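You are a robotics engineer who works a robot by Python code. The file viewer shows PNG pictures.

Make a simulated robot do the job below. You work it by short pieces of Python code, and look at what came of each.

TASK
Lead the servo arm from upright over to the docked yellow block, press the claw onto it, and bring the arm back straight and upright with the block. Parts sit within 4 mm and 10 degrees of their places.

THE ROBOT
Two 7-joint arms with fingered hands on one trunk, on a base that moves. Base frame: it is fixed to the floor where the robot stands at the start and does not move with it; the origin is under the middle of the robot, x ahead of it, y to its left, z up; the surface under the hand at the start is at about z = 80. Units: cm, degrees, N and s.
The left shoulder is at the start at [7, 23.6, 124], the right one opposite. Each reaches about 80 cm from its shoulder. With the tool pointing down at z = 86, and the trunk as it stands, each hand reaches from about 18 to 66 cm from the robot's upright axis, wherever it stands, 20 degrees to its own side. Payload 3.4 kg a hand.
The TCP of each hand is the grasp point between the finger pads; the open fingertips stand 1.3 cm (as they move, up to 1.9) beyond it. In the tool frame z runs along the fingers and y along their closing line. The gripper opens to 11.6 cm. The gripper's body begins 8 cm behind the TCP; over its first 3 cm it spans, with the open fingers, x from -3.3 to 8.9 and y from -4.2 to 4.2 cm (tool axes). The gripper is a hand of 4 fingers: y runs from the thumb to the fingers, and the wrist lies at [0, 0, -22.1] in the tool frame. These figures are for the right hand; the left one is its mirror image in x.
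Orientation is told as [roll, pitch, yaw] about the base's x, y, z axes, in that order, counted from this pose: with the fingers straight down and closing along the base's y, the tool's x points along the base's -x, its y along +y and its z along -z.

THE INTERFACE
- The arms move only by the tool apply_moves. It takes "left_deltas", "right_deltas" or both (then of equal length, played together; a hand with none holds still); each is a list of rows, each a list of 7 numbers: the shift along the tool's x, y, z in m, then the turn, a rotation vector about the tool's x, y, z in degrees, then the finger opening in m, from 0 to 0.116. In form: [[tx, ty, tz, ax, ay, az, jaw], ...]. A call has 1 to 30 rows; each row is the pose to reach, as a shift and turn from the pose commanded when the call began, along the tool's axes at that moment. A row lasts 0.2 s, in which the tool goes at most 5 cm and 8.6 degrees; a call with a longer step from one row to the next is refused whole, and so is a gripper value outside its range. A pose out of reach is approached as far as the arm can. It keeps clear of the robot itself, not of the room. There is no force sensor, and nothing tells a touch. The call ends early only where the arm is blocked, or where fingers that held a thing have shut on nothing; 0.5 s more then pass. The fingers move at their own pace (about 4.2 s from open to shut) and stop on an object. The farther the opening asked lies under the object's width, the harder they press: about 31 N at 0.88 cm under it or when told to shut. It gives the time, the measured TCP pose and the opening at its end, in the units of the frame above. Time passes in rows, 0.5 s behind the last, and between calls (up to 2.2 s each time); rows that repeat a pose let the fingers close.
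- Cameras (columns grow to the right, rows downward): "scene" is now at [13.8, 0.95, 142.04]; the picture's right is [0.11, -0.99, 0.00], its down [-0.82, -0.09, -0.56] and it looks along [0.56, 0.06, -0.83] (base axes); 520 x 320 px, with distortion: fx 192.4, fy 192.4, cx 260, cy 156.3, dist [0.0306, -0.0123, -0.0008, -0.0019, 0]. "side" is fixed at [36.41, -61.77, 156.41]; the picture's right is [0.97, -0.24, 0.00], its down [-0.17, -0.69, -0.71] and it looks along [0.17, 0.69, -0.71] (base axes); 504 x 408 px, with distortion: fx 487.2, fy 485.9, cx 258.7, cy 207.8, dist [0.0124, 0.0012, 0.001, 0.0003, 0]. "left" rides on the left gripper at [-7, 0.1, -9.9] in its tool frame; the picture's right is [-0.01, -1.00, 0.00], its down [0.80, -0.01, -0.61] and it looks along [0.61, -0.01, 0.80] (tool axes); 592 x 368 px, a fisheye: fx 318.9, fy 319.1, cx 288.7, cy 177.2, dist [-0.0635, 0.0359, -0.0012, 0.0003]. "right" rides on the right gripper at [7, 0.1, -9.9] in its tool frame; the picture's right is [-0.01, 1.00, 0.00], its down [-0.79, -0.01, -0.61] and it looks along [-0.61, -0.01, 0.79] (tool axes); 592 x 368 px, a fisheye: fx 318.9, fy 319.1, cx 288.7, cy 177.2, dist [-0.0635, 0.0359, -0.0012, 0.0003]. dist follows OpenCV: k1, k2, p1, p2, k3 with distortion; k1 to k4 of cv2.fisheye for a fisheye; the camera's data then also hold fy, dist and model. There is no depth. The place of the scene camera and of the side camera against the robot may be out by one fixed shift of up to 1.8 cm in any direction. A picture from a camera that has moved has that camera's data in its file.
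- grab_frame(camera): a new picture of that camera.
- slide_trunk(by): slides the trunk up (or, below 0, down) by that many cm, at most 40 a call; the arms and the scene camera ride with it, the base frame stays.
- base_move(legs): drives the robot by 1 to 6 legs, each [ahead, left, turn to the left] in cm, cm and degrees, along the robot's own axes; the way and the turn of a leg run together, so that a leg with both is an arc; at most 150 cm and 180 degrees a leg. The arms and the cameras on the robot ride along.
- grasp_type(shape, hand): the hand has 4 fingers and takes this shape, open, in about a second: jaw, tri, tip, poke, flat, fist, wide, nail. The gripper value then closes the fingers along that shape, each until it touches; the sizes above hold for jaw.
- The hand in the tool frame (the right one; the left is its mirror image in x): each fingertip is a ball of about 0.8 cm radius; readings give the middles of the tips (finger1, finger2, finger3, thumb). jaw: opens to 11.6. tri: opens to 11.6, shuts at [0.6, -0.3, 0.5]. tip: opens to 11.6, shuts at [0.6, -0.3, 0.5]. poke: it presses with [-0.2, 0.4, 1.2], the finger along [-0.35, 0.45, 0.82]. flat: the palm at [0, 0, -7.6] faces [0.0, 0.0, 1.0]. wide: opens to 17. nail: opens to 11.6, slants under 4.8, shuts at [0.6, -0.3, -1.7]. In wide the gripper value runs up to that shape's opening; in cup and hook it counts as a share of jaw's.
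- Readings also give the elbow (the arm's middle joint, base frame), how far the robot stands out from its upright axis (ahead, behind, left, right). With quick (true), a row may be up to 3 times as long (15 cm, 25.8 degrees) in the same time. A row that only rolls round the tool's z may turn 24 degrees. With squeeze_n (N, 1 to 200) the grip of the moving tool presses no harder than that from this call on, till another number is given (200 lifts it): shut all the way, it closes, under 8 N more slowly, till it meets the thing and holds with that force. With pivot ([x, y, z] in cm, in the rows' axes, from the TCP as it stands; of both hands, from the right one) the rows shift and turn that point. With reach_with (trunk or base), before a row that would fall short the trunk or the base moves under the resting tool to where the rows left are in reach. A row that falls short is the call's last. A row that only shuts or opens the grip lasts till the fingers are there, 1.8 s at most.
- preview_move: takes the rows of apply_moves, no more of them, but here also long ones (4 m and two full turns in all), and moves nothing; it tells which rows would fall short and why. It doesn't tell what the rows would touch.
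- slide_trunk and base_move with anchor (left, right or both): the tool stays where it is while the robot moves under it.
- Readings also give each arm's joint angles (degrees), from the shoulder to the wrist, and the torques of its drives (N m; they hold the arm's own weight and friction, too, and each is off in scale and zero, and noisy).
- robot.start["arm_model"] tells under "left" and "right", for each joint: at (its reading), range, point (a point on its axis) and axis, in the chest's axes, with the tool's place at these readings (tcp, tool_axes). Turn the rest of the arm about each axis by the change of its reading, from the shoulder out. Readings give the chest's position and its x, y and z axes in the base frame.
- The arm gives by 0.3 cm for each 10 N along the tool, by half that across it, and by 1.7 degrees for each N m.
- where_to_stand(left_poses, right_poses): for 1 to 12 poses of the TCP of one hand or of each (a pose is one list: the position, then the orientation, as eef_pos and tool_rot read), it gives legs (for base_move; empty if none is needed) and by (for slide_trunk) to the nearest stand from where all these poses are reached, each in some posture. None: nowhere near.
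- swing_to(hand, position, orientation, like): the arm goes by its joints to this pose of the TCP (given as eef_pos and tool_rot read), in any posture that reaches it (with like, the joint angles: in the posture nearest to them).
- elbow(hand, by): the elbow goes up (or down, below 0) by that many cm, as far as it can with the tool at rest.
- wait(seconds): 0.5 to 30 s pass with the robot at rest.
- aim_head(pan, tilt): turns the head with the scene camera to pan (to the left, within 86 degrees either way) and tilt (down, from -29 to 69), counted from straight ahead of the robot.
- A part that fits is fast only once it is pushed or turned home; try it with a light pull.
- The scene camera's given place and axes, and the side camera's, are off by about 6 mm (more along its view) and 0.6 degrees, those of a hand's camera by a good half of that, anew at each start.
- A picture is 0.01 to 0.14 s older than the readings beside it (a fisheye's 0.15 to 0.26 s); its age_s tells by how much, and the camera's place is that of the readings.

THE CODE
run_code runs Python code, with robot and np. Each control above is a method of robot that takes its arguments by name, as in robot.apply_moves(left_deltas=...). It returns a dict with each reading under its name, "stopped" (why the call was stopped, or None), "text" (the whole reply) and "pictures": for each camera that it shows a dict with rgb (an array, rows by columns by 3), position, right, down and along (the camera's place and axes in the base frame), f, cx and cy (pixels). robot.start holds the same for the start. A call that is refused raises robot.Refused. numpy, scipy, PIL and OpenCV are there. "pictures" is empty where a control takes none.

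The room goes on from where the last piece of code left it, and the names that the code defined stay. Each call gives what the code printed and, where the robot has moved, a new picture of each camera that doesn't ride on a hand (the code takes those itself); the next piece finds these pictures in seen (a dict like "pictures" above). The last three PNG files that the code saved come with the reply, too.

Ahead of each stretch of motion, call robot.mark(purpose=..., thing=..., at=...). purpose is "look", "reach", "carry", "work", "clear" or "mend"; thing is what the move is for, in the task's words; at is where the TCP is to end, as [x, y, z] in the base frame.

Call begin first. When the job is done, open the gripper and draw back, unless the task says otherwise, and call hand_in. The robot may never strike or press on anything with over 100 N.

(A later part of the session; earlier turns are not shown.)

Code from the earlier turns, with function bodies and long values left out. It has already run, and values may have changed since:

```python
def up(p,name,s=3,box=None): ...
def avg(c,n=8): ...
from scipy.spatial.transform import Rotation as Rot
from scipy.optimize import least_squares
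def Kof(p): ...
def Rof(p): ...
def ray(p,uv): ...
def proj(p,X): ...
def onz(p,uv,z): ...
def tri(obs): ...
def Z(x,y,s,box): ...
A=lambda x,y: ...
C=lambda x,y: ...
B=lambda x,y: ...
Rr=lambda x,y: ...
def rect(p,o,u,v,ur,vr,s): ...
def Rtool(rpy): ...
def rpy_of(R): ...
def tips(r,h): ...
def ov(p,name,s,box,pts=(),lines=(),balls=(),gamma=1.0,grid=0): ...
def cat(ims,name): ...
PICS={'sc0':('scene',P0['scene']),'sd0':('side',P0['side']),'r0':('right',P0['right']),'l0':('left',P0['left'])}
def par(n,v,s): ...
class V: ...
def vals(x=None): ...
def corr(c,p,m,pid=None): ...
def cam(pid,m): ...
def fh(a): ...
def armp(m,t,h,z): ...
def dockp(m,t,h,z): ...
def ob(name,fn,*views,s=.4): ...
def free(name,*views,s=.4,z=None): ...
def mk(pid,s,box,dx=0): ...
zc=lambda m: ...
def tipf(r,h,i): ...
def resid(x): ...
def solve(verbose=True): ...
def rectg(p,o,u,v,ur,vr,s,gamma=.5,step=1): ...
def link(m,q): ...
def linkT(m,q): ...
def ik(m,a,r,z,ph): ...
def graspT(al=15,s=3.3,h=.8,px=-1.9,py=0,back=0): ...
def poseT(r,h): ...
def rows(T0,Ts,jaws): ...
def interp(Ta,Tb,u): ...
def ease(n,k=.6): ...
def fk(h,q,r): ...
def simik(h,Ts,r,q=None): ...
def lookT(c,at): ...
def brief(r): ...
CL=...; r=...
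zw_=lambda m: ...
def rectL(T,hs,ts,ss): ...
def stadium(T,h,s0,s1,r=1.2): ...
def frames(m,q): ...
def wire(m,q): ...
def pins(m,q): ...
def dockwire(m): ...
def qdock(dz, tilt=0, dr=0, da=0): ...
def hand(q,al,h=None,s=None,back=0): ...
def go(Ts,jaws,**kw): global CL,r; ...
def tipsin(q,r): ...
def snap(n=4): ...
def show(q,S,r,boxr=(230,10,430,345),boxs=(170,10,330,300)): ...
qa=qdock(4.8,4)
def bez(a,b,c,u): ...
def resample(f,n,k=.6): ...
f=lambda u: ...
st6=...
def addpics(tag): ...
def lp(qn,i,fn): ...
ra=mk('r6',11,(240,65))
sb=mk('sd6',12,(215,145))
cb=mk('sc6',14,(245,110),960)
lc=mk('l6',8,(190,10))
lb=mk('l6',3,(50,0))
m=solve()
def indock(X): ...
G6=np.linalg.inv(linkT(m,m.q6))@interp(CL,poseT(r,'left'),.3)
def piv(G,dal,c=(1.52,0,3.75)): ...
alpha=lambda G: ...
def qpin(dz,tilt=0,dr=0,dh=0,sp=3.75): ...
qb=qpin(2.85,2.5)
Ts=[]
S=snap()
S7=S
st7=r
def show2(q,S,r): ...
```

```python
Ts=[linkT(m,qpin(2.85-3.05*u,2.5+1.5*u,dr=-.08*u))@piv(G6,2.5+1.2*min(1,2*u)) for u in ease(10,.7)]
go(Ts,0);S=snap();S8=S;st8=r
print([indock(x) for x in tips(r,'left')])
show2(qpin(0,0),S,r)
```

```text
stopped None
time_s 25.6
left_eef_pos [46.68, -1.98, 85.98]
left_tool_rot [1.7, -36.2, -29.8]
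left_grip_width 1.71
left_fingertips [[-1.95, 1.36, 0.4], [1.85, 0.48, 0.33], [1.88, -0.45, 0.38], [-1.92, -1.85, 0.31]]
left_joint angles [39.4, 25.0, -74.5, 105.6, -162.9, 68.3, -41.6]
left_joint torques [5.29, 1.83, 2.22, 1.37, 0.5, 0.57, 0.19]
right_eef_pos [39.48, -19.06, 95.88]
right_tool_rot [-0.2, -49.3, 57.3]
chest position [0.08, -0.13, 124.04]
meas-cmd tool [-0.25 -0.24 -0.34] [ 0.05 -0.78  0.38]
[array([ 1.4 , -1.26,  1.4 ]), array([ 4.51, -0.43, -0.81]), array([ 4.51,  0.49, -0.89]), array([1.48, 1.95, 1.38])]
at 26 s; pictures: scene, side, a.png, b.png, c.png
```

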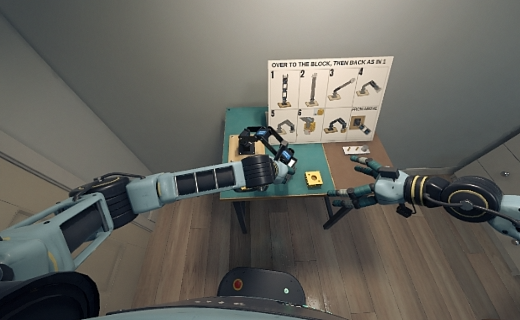

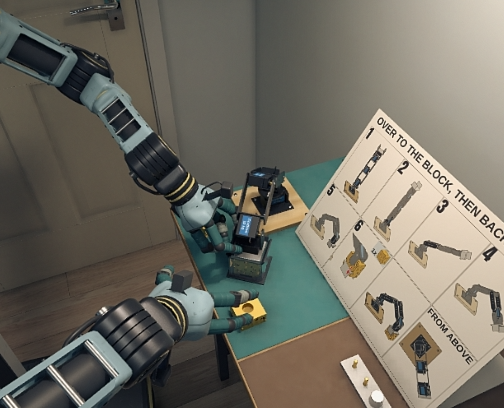

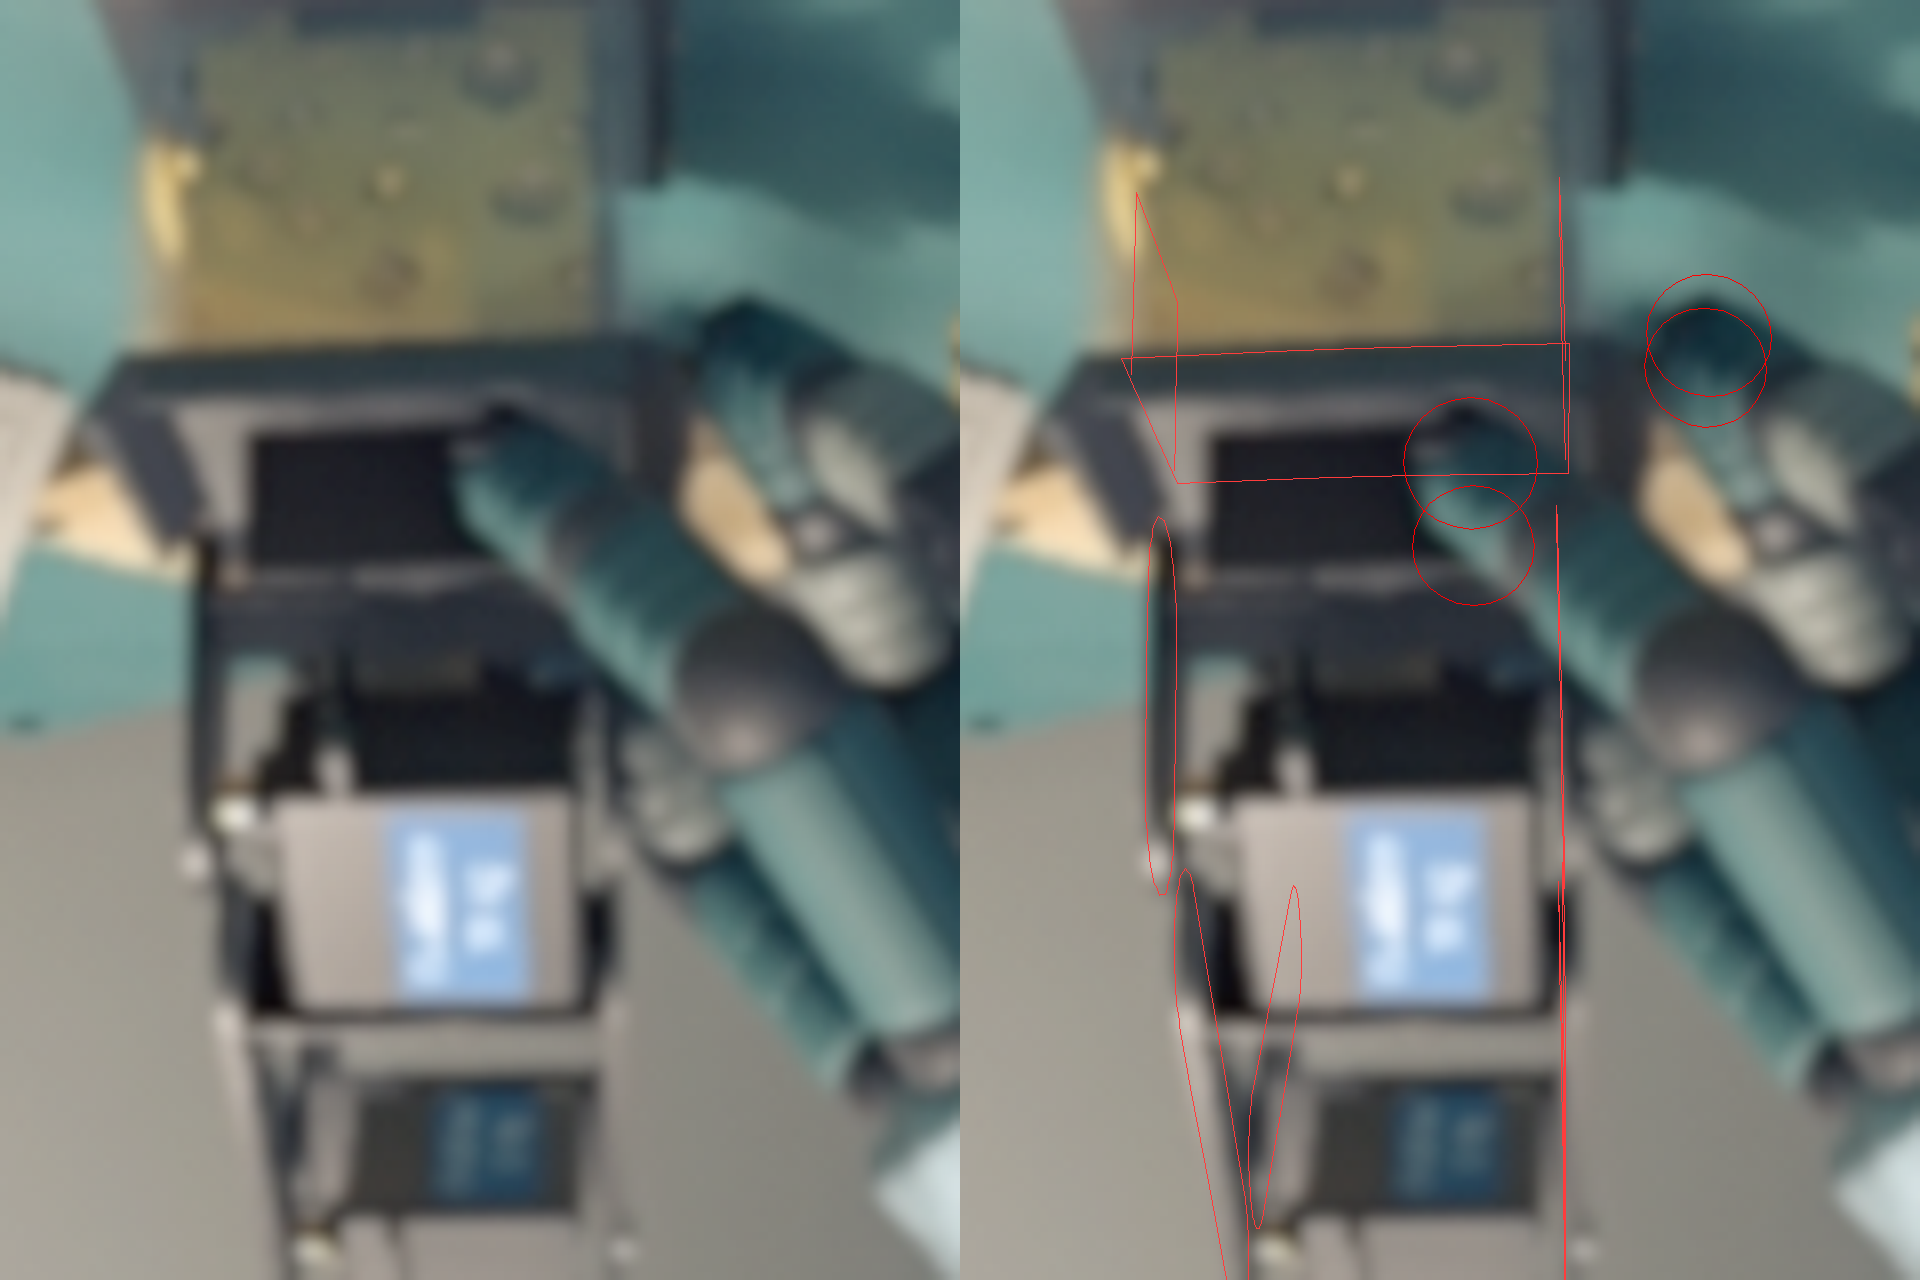

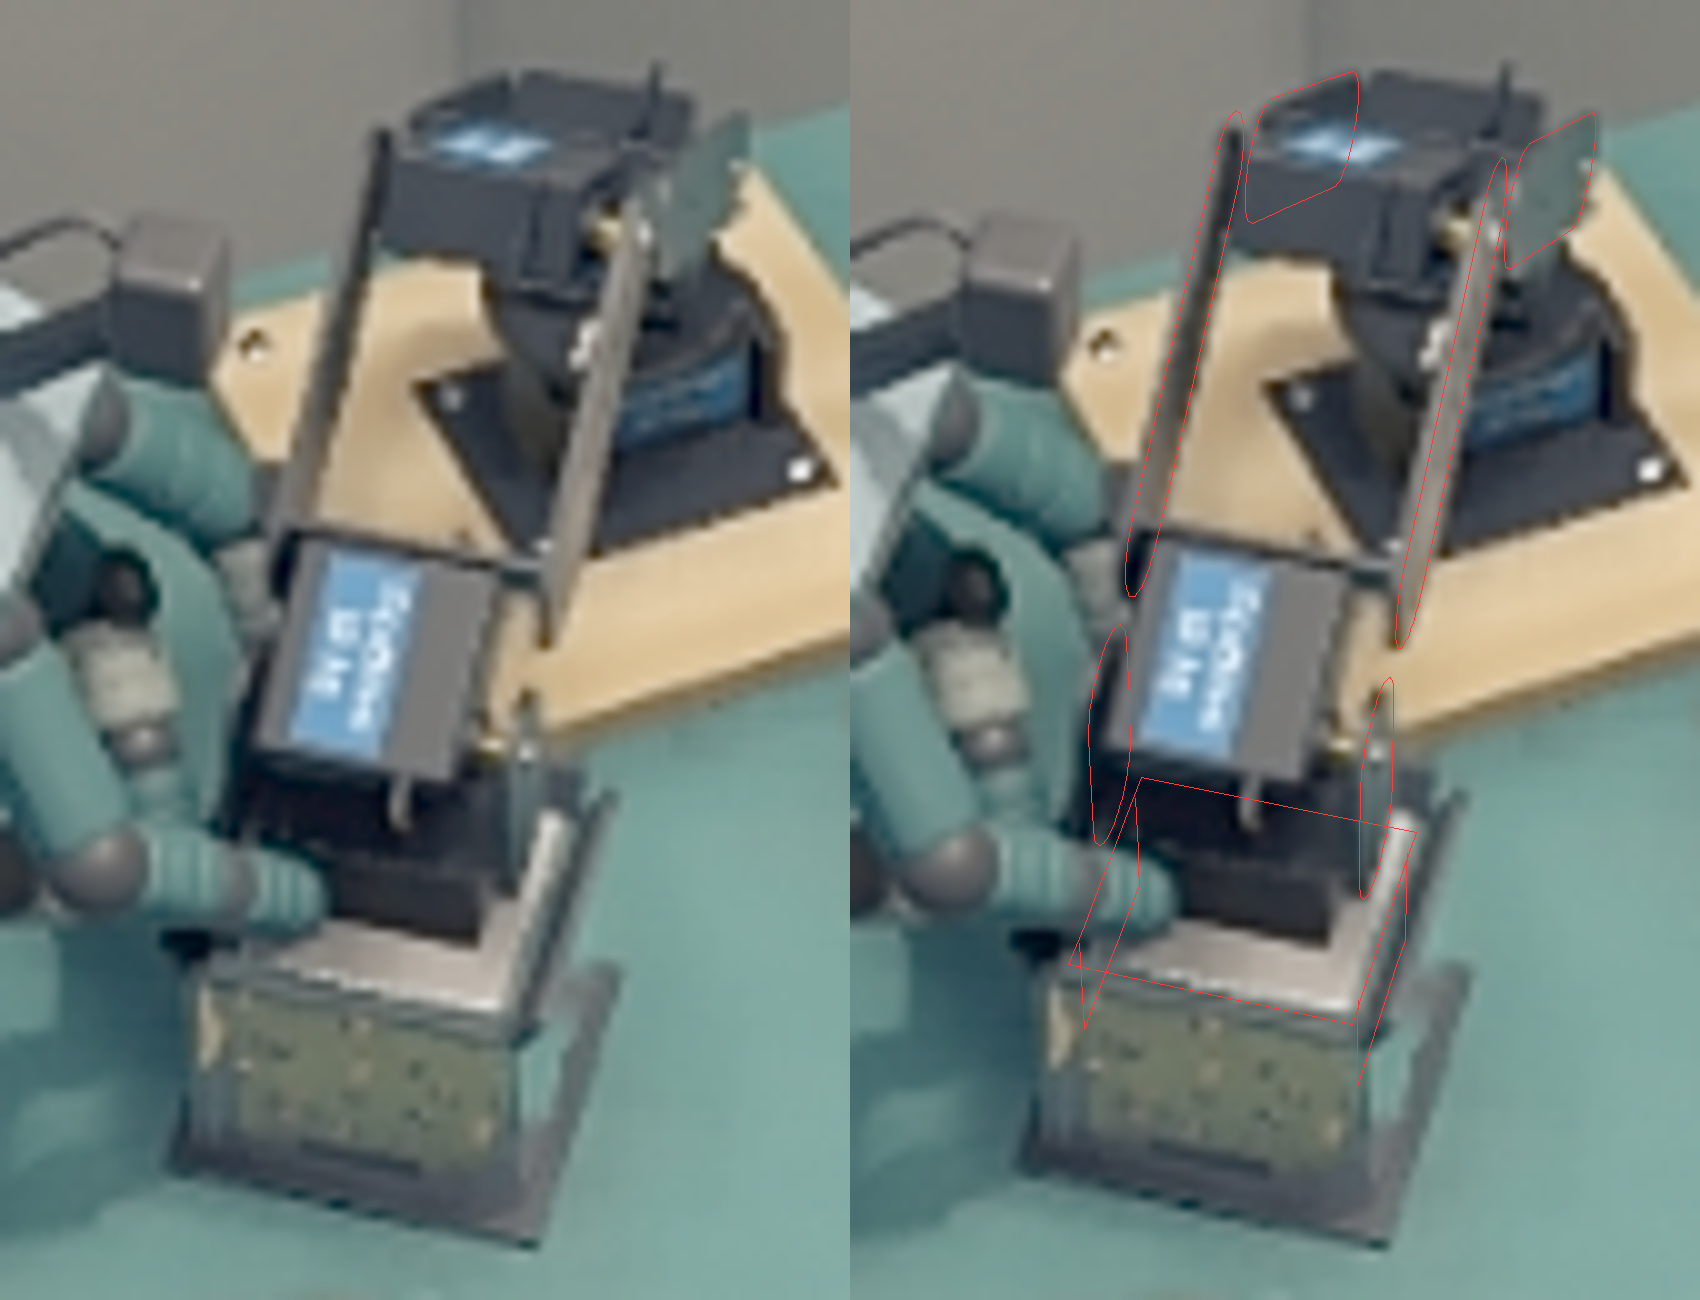

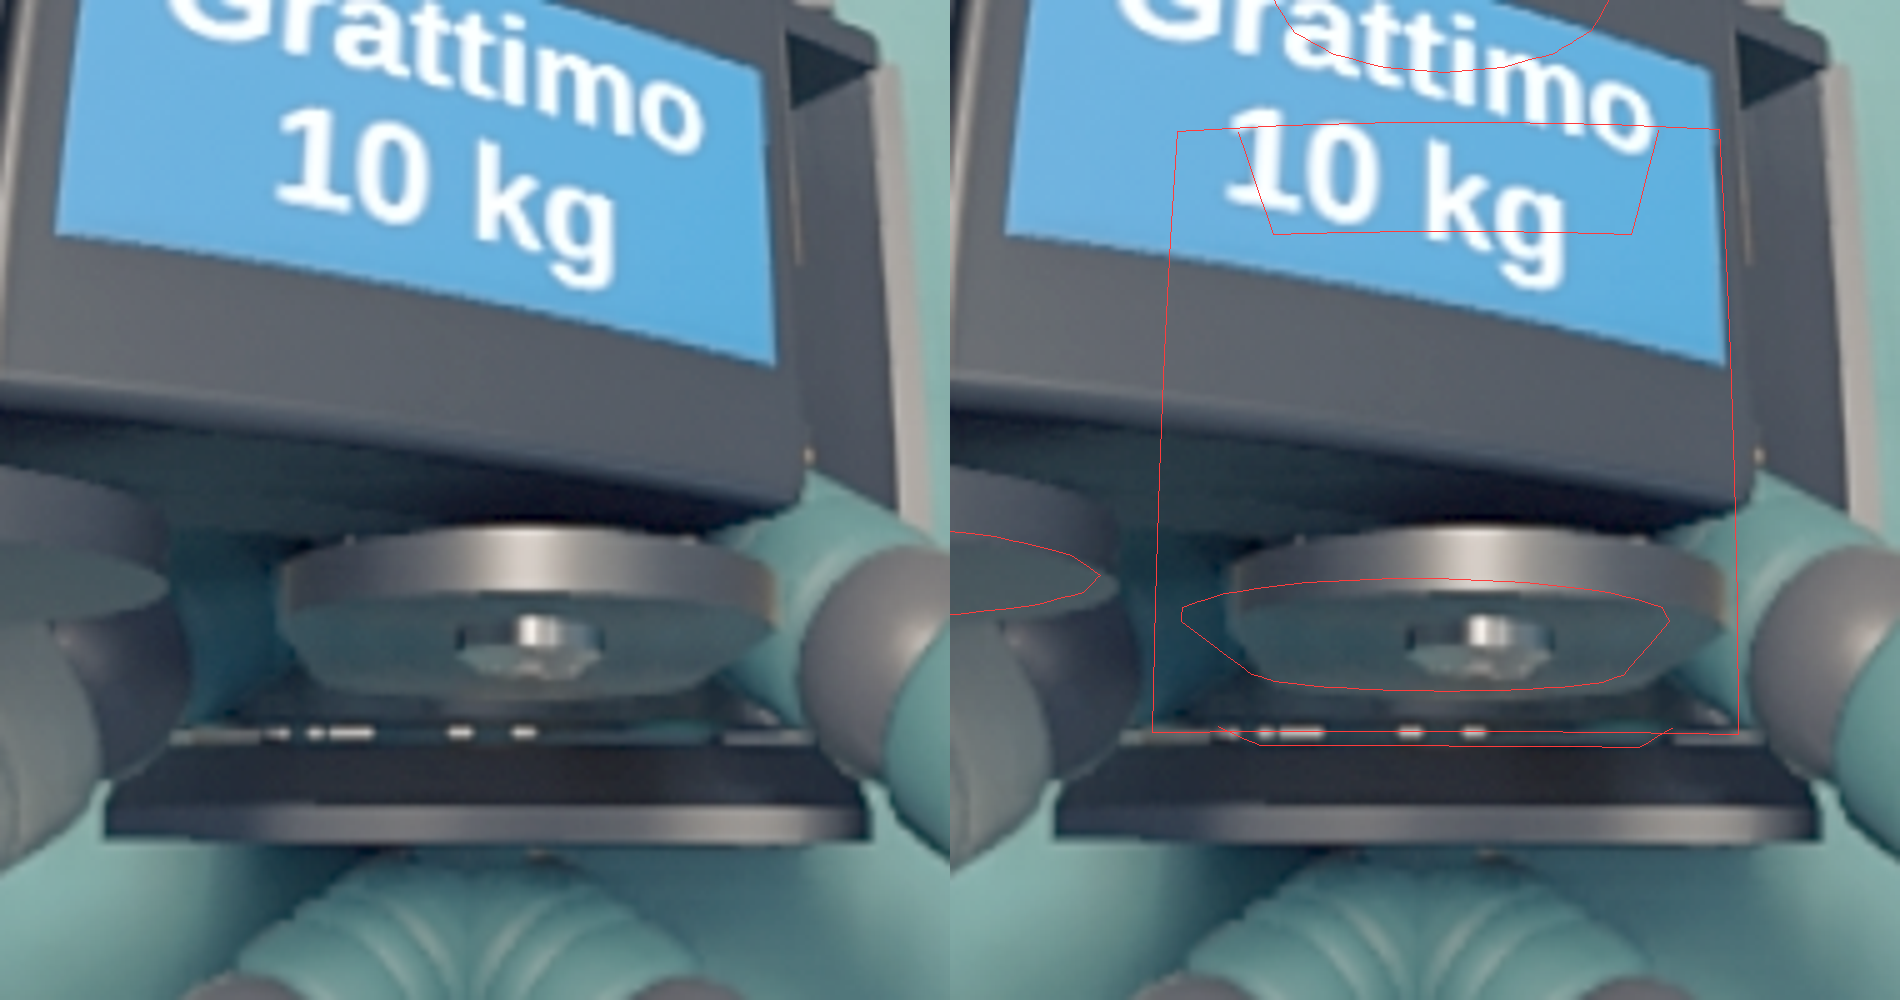

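```python
def force(ra_,rb_):
    E,pts,axs=fk('left',rb_['left_joint angles'],rb_);p=tips(rb_,'left')[[0,3]].mean(0)
    J=np.array([np.cross(a,(p-x)/100) for a,x in zip(axs,pts)])
    dt=np.array(rb_['left_joint torques'])-np.array(ra_['left_joint torques']);w=np.array([1,1,1.5,1.5,4,4,4])
    F=np.linalg.lstsq(J*w[:,None],dt*w,rcond=None)[0];f,h=fh(m.ad);print('F h,f,z',F@h,F@f,F[2],'res',dt-J@F)
force(st7,st8);force(st6,st8)
def fitq(S,obs,q0):
    def f(q):
        F=frames(m,q);return np.concatenate([(proj(S[c],(F[i]@np.r_[x,1.])[:3])-uv) for c,i,x,uv in obs])
    s=least_squares(f,q0);print('q',s.x,s.x[1:].sum(),'res',s.fun.round(1));return s.x
q8=fitq(S,[('left',2,[m.wl,0,0],Z(530,657,5,(190,0))),('side',2,[-m.wp,0,0],Z(527,752,10,(210,160))),('side',1,[-m.wp,0,0],Z(645,233,10,(210,160))),
 ('side',2,[-m.mh,-m.mt,m.L3-m.pt],Z(478,947,10,(210,160))),('right',2,[-m.mh,-m.mt,m.L3-m.pt],Z(247,433,8,(240,30))),('side',2,[-m.ch,m.ct,m.L3-m.pt],Z(568,815,10,(210,160)))],qpin(0))
for s_ in(0,3.75,m.L3): print(s_,indock((linkT(m,q8)@[0,0,s_,1])[:3]))
print(tipsin(q8,r))
q7=fitq(S7,[('left',2,[m.wl,0,0],Z(449,640,5,(190,0))),('side',2,[-m.wp,0,0],Z(536,632,10,(210,160))),('side',1,[-m.wp,0,0],Z(660,142,10,(210,160))),
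 ('side',2,[-m.mh,-m.mt,m.L3-m.pt],Z(478,839,10,(210,160))),('right',2,[-m.mh,-m.mt,m.L3-m.pt],Z(251,655,8,(240,30))),('left',2,[-m.ch,-m.ct,m.L3-m.pt],Z(774,102,5,(190,0)))],qpin(3))
for s_ in(0,3.75,m.L3): print(s_,indock((linkT(m,q7)@[0,0,s_,1])[:3]))
print(tipsin(q7,st7))
```

```text
F h,f,z -0.2633350436235855 -1.8628389112111836 -4.595920040960782 res [-0.27  0.82 -0.06  0.18 -0.02 -0.11  0.07]
F h,f,z 1.3851137279355101 -1.7925656595254489 -5.608428625726796 res [-0.8   0.67  0.26  0.15  0.01 -0.11  0.23]
q [241.31  55.55  66.1   60.43] 182.06965878545228 res [ 0.   0.2  0.8 -0.2  0.6 -0.1 -0.4  0.  -0.6 -0.1 -0.2 -0.3]
0 [-0.02  0.27  5.2 ]
3.75 [-0.02  0.13  1.45]
5.0454478349680745 [-0.02  0.09  0.16]
[[ 1.42  1.39  3.85]
 [ 4.53  0.49  6.03]
 [ 4.52 -0.44  6.07]
 [ 1.5  -1.82  3.76]]
q [241.01  46.87  64.73  69.59] 181.19238217816414 res [-0.1 -0.4 -0.2  0.2  0.3  0.4 -0.7  0.2  1.1  0.  -0.   0. ]
0 [0.07 0.04 7.97]
3.75 [ 0.07 -0.04  4.22]
5.0454478349680745 [ 0.07 -0.07  2.93]
[[ 1.42  1.42  3.75]
 [ 4.46  0.41  5.96]
 [ 4.45 -0.51  6.04]
 [ 1.42 -1.82  3.75]]
at 26 s; pictures: none, as the robot has not moved
```

```python
G8=piv(G6,3.7)
Ts=[linkT(m,qpin(-.2-.65*u,4+1.5*u,dr=-.08-.12*u))@G8 for u in ease(4,.7)]
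go(Ts,0);S=snap();S9=S;st9=r
print([indock(x) for x in tips(r,'left')]);force(st7,r)
show2(qpin(0,0),S,r)
```

```text
stopped None
time_s 26.8
left_eef_pos [46.68, -1.9, 85.89]
left_tool_rot [0.1, -36.5, -29.0]
left_grip_width 1.74
left_fingertips [[-1.95, 1.36, 0.4], [1.85, 0.48, 0.33], [1.88, -0.45, 0.38], [-1.92, -1.85, 0.31]]
left_joint angles [39.1, 25.6, -74.1, 105.3, -162.0, 66.3, -41.8]
left_joint torques [1.75, 4.95, -0.94, -2.24, 1.43, 1.98, 0.27]
right_eef_pos [39.44, -19.14, 95.99]
right_tool_rot [-0.3, -49.4, 57.3]
chest position [-0.01, -0.13, 124.07]
meas-cmd tool [-0.55 -0.28 -0.81] [-0.04 -1.07  0.62]
[array([ 1.44, -1.34,  1.29]), array([ 4.54, -0.48, -0.91]), array([ 4.54,  0.45, -0.97]), array([1.53, 1.87, 1.34])]
F h,f,z 0.6615958503293005 -3.616319678910944 -14.405573557085392 res [ 0.25  0.84 -0.14  0.1   0.05 -0.11  0.13]
at 27 s; pictures: scene, side, a.png, b.png, c.png
```

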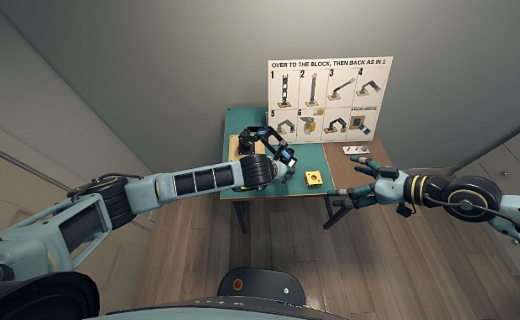

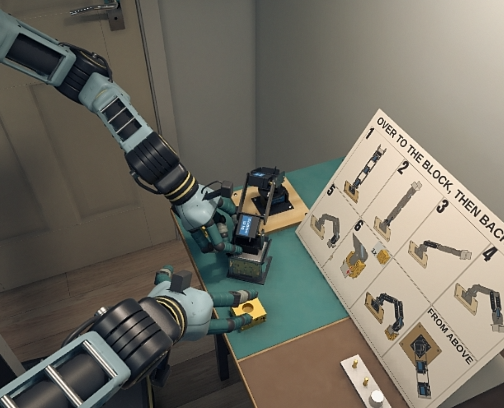

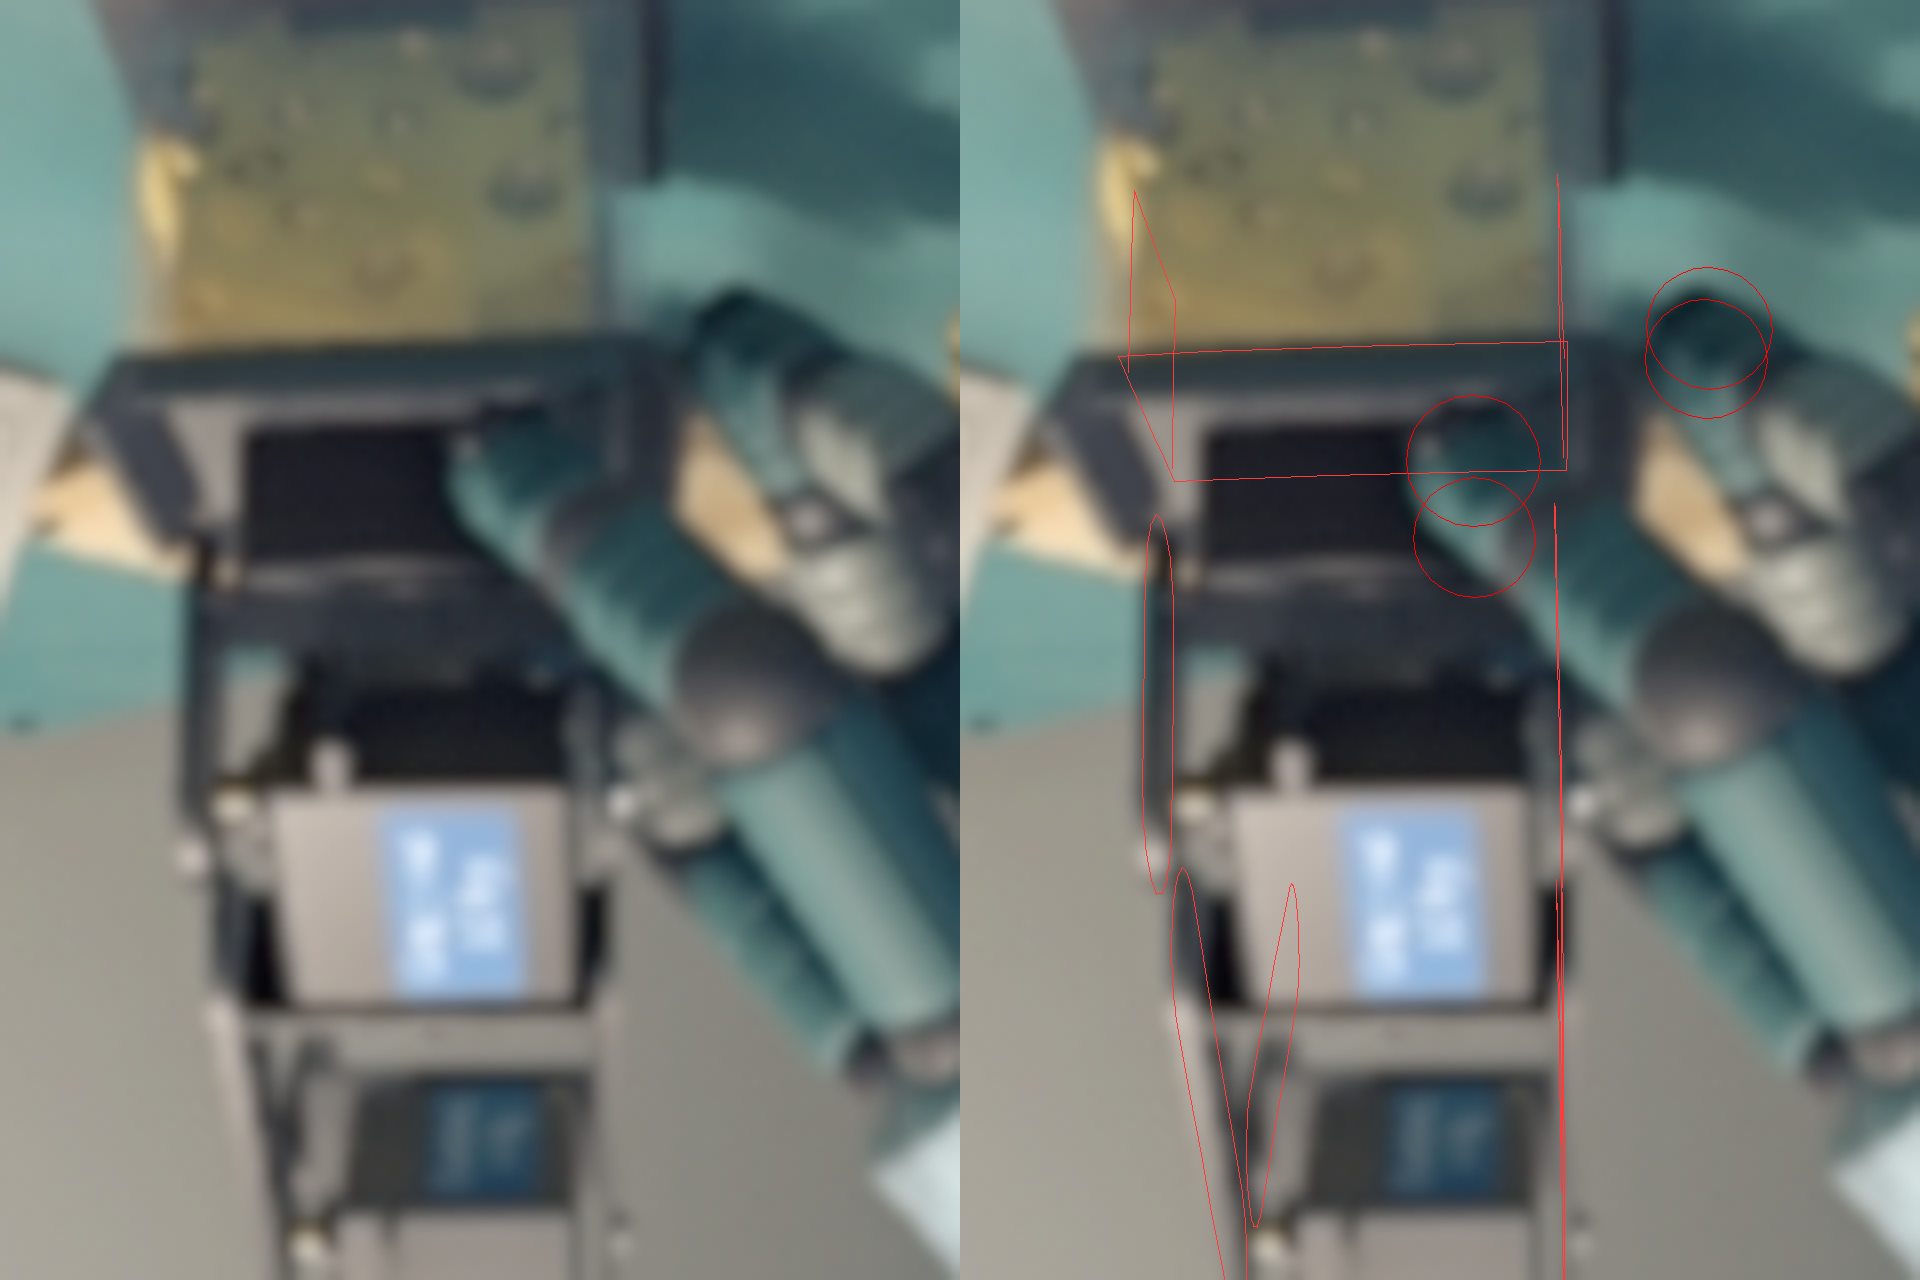

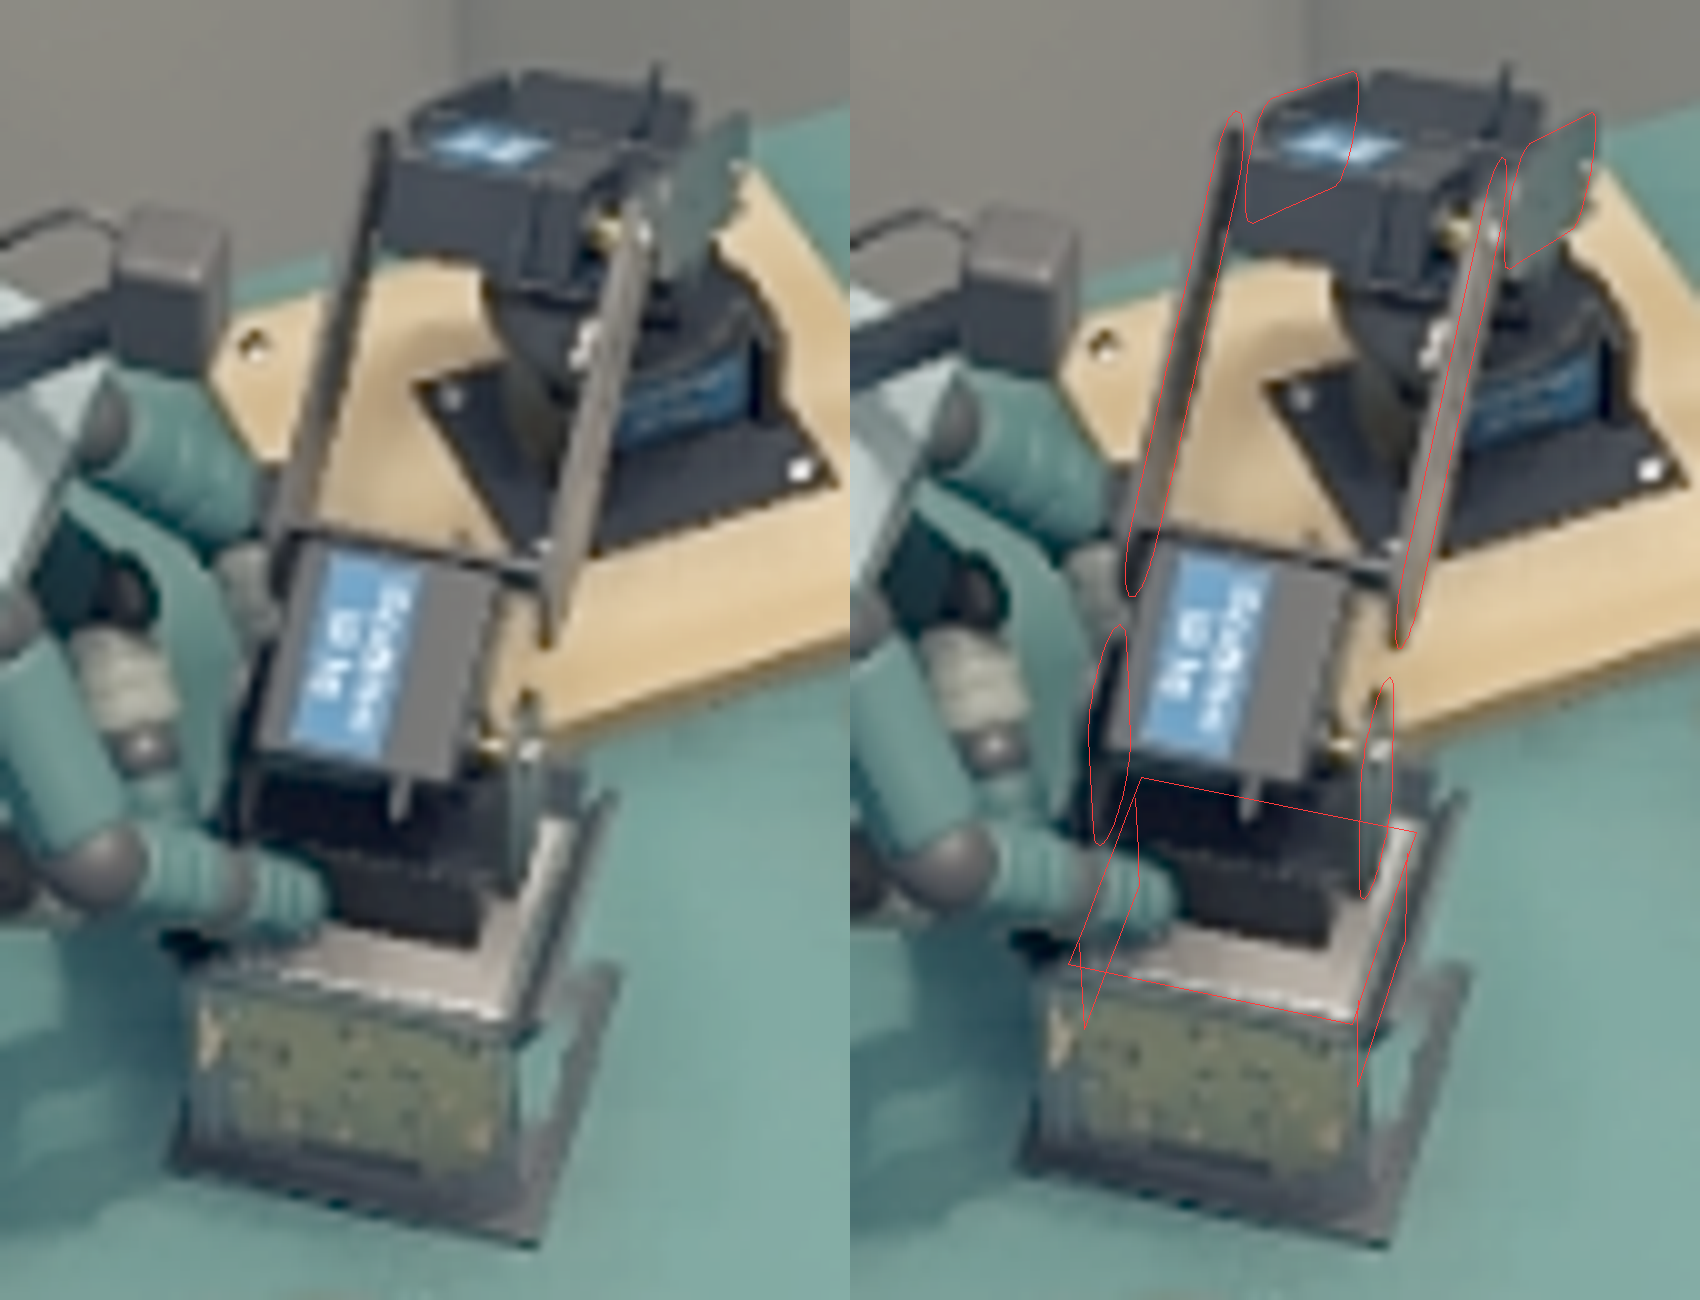

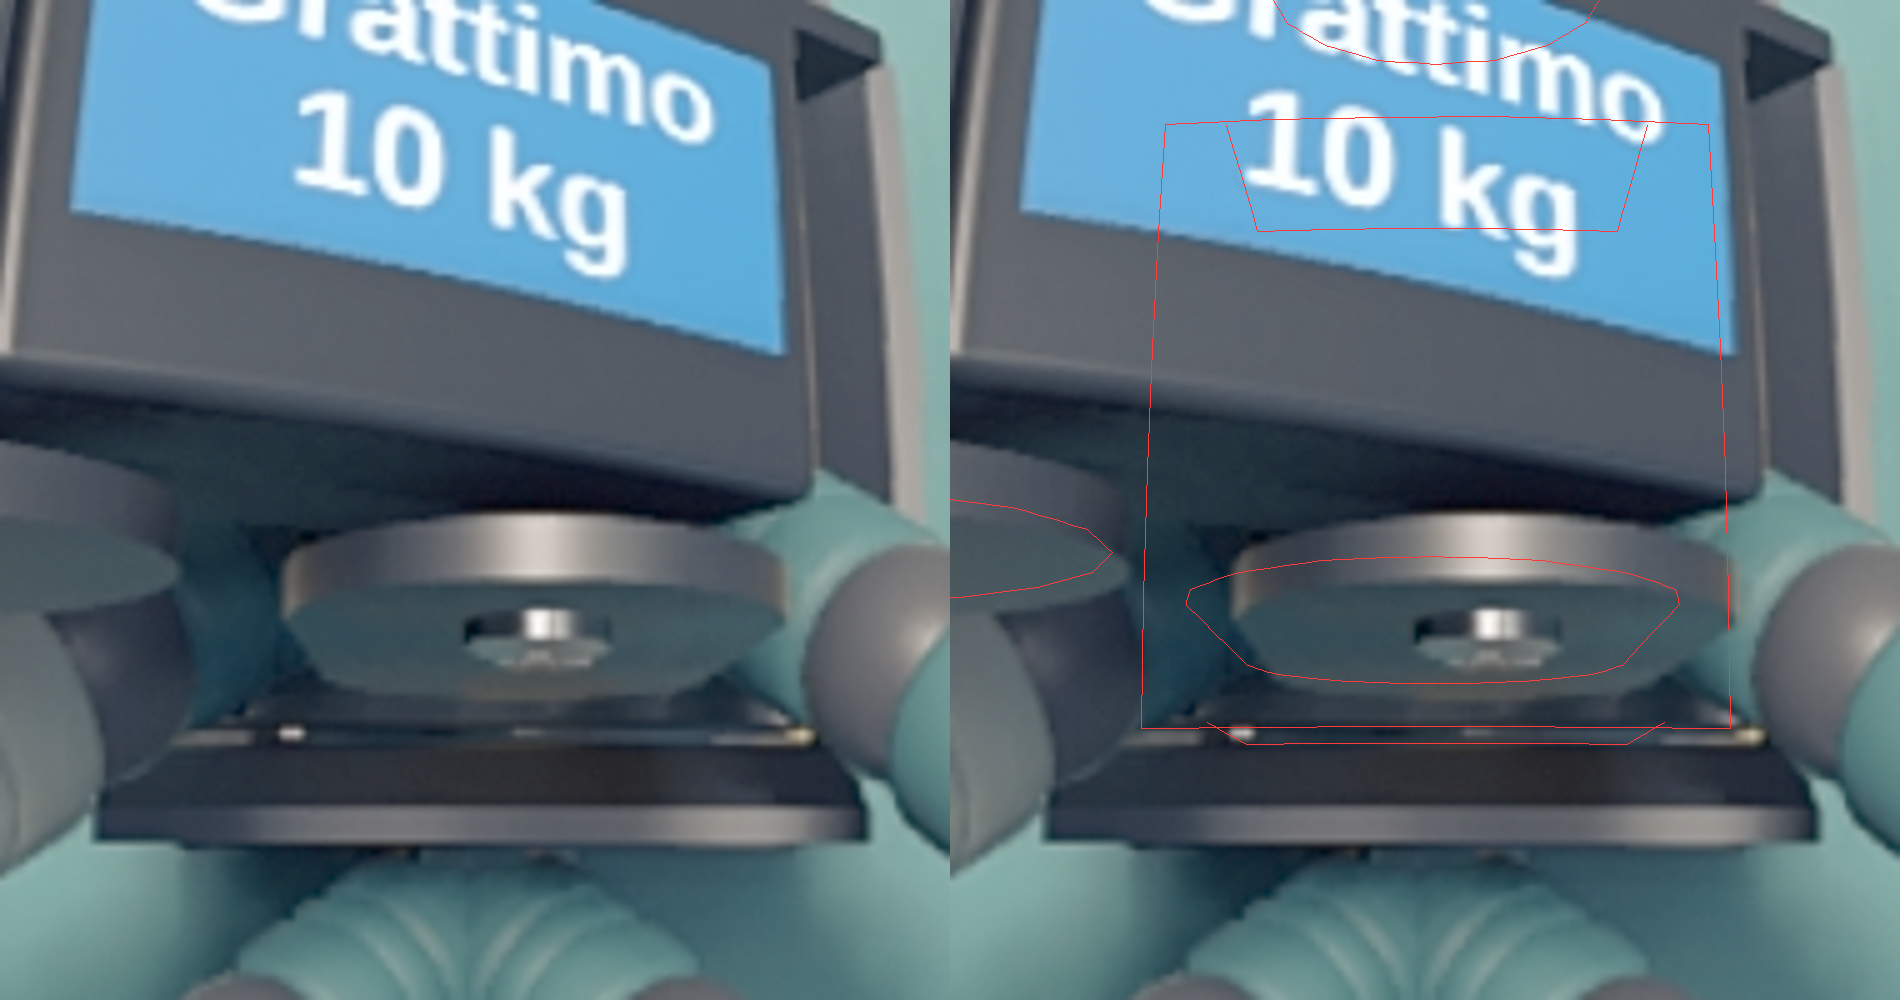

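```python
Ts=[linkT(m,qpin(-.85+2.45*u,5.5-5*u,dr=-.2+.2*min(1,2*u)))@G8 for u in ease(7,.7)]
robot.mark(purpose='work',thing='yellow block',at=[float(v) for v in Ts[-1][:3,3]])
go(Ts,0);S=snap();S10=S;st10=r
print([indock(x) for x in tips(r,'left')]);force(st7,r)
wire0=wire
def wire(m,q):
    L=wire0(m,q);T3=frames(m,q)[2]
    L.append(rectL(T3,np.array([1,1,-1,-1,1])*2.49,np.array([1,-1,-1,1,1])*2.49,[m.L3+4.95]*5));return L
show2(qpin(1.5,0),S,r)
```

```text
stopped None
time_s 28.6
left_eef_pos [46.74, -1.81, 87.33]
left_tool_rot [5.3, -35.4, -31.7]
left_grip_width 1.71
left_fingertips [[-1.95, 1.53, 0.45], [1.85, 0.48, 0.33], [1.88, -0.45, 0.38], [-1.89, -1.76, 0.39]]
left_joint angles [41.1, 23.8, -75.1, 107.2, -163.3, 73.4, -41.6]
left_joint torques [12.79, -2.33, 8.26, 5.53, -1.51, -0.64, 0.1]
right_eef_pos [39.57, -19.07, 96.03]
right_tool_rot [-0.2, -49.3, 57.2]
chest position [0.34, -0.13, 124.04]
meas-cmd tool [ 0.03 -0.06  0.02] [ 0.39 -0.07 -0.08]
[array([ 1.4 , -1.57,  2.77]), array([ 4.56, -0.68,  0.59]), array([4.55, 0.25, 0.46]), array([1.47, 1.71, 2.54])]
F h,f,z -0.7727497065298972 -2.735695360469312 12.071733730543967 res [ 0.06 -0.44  0.26 -0.16  0.07  0.05 -0.06]
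at 29 s; pictures: scene, side, a.png, b.png, c.png
```

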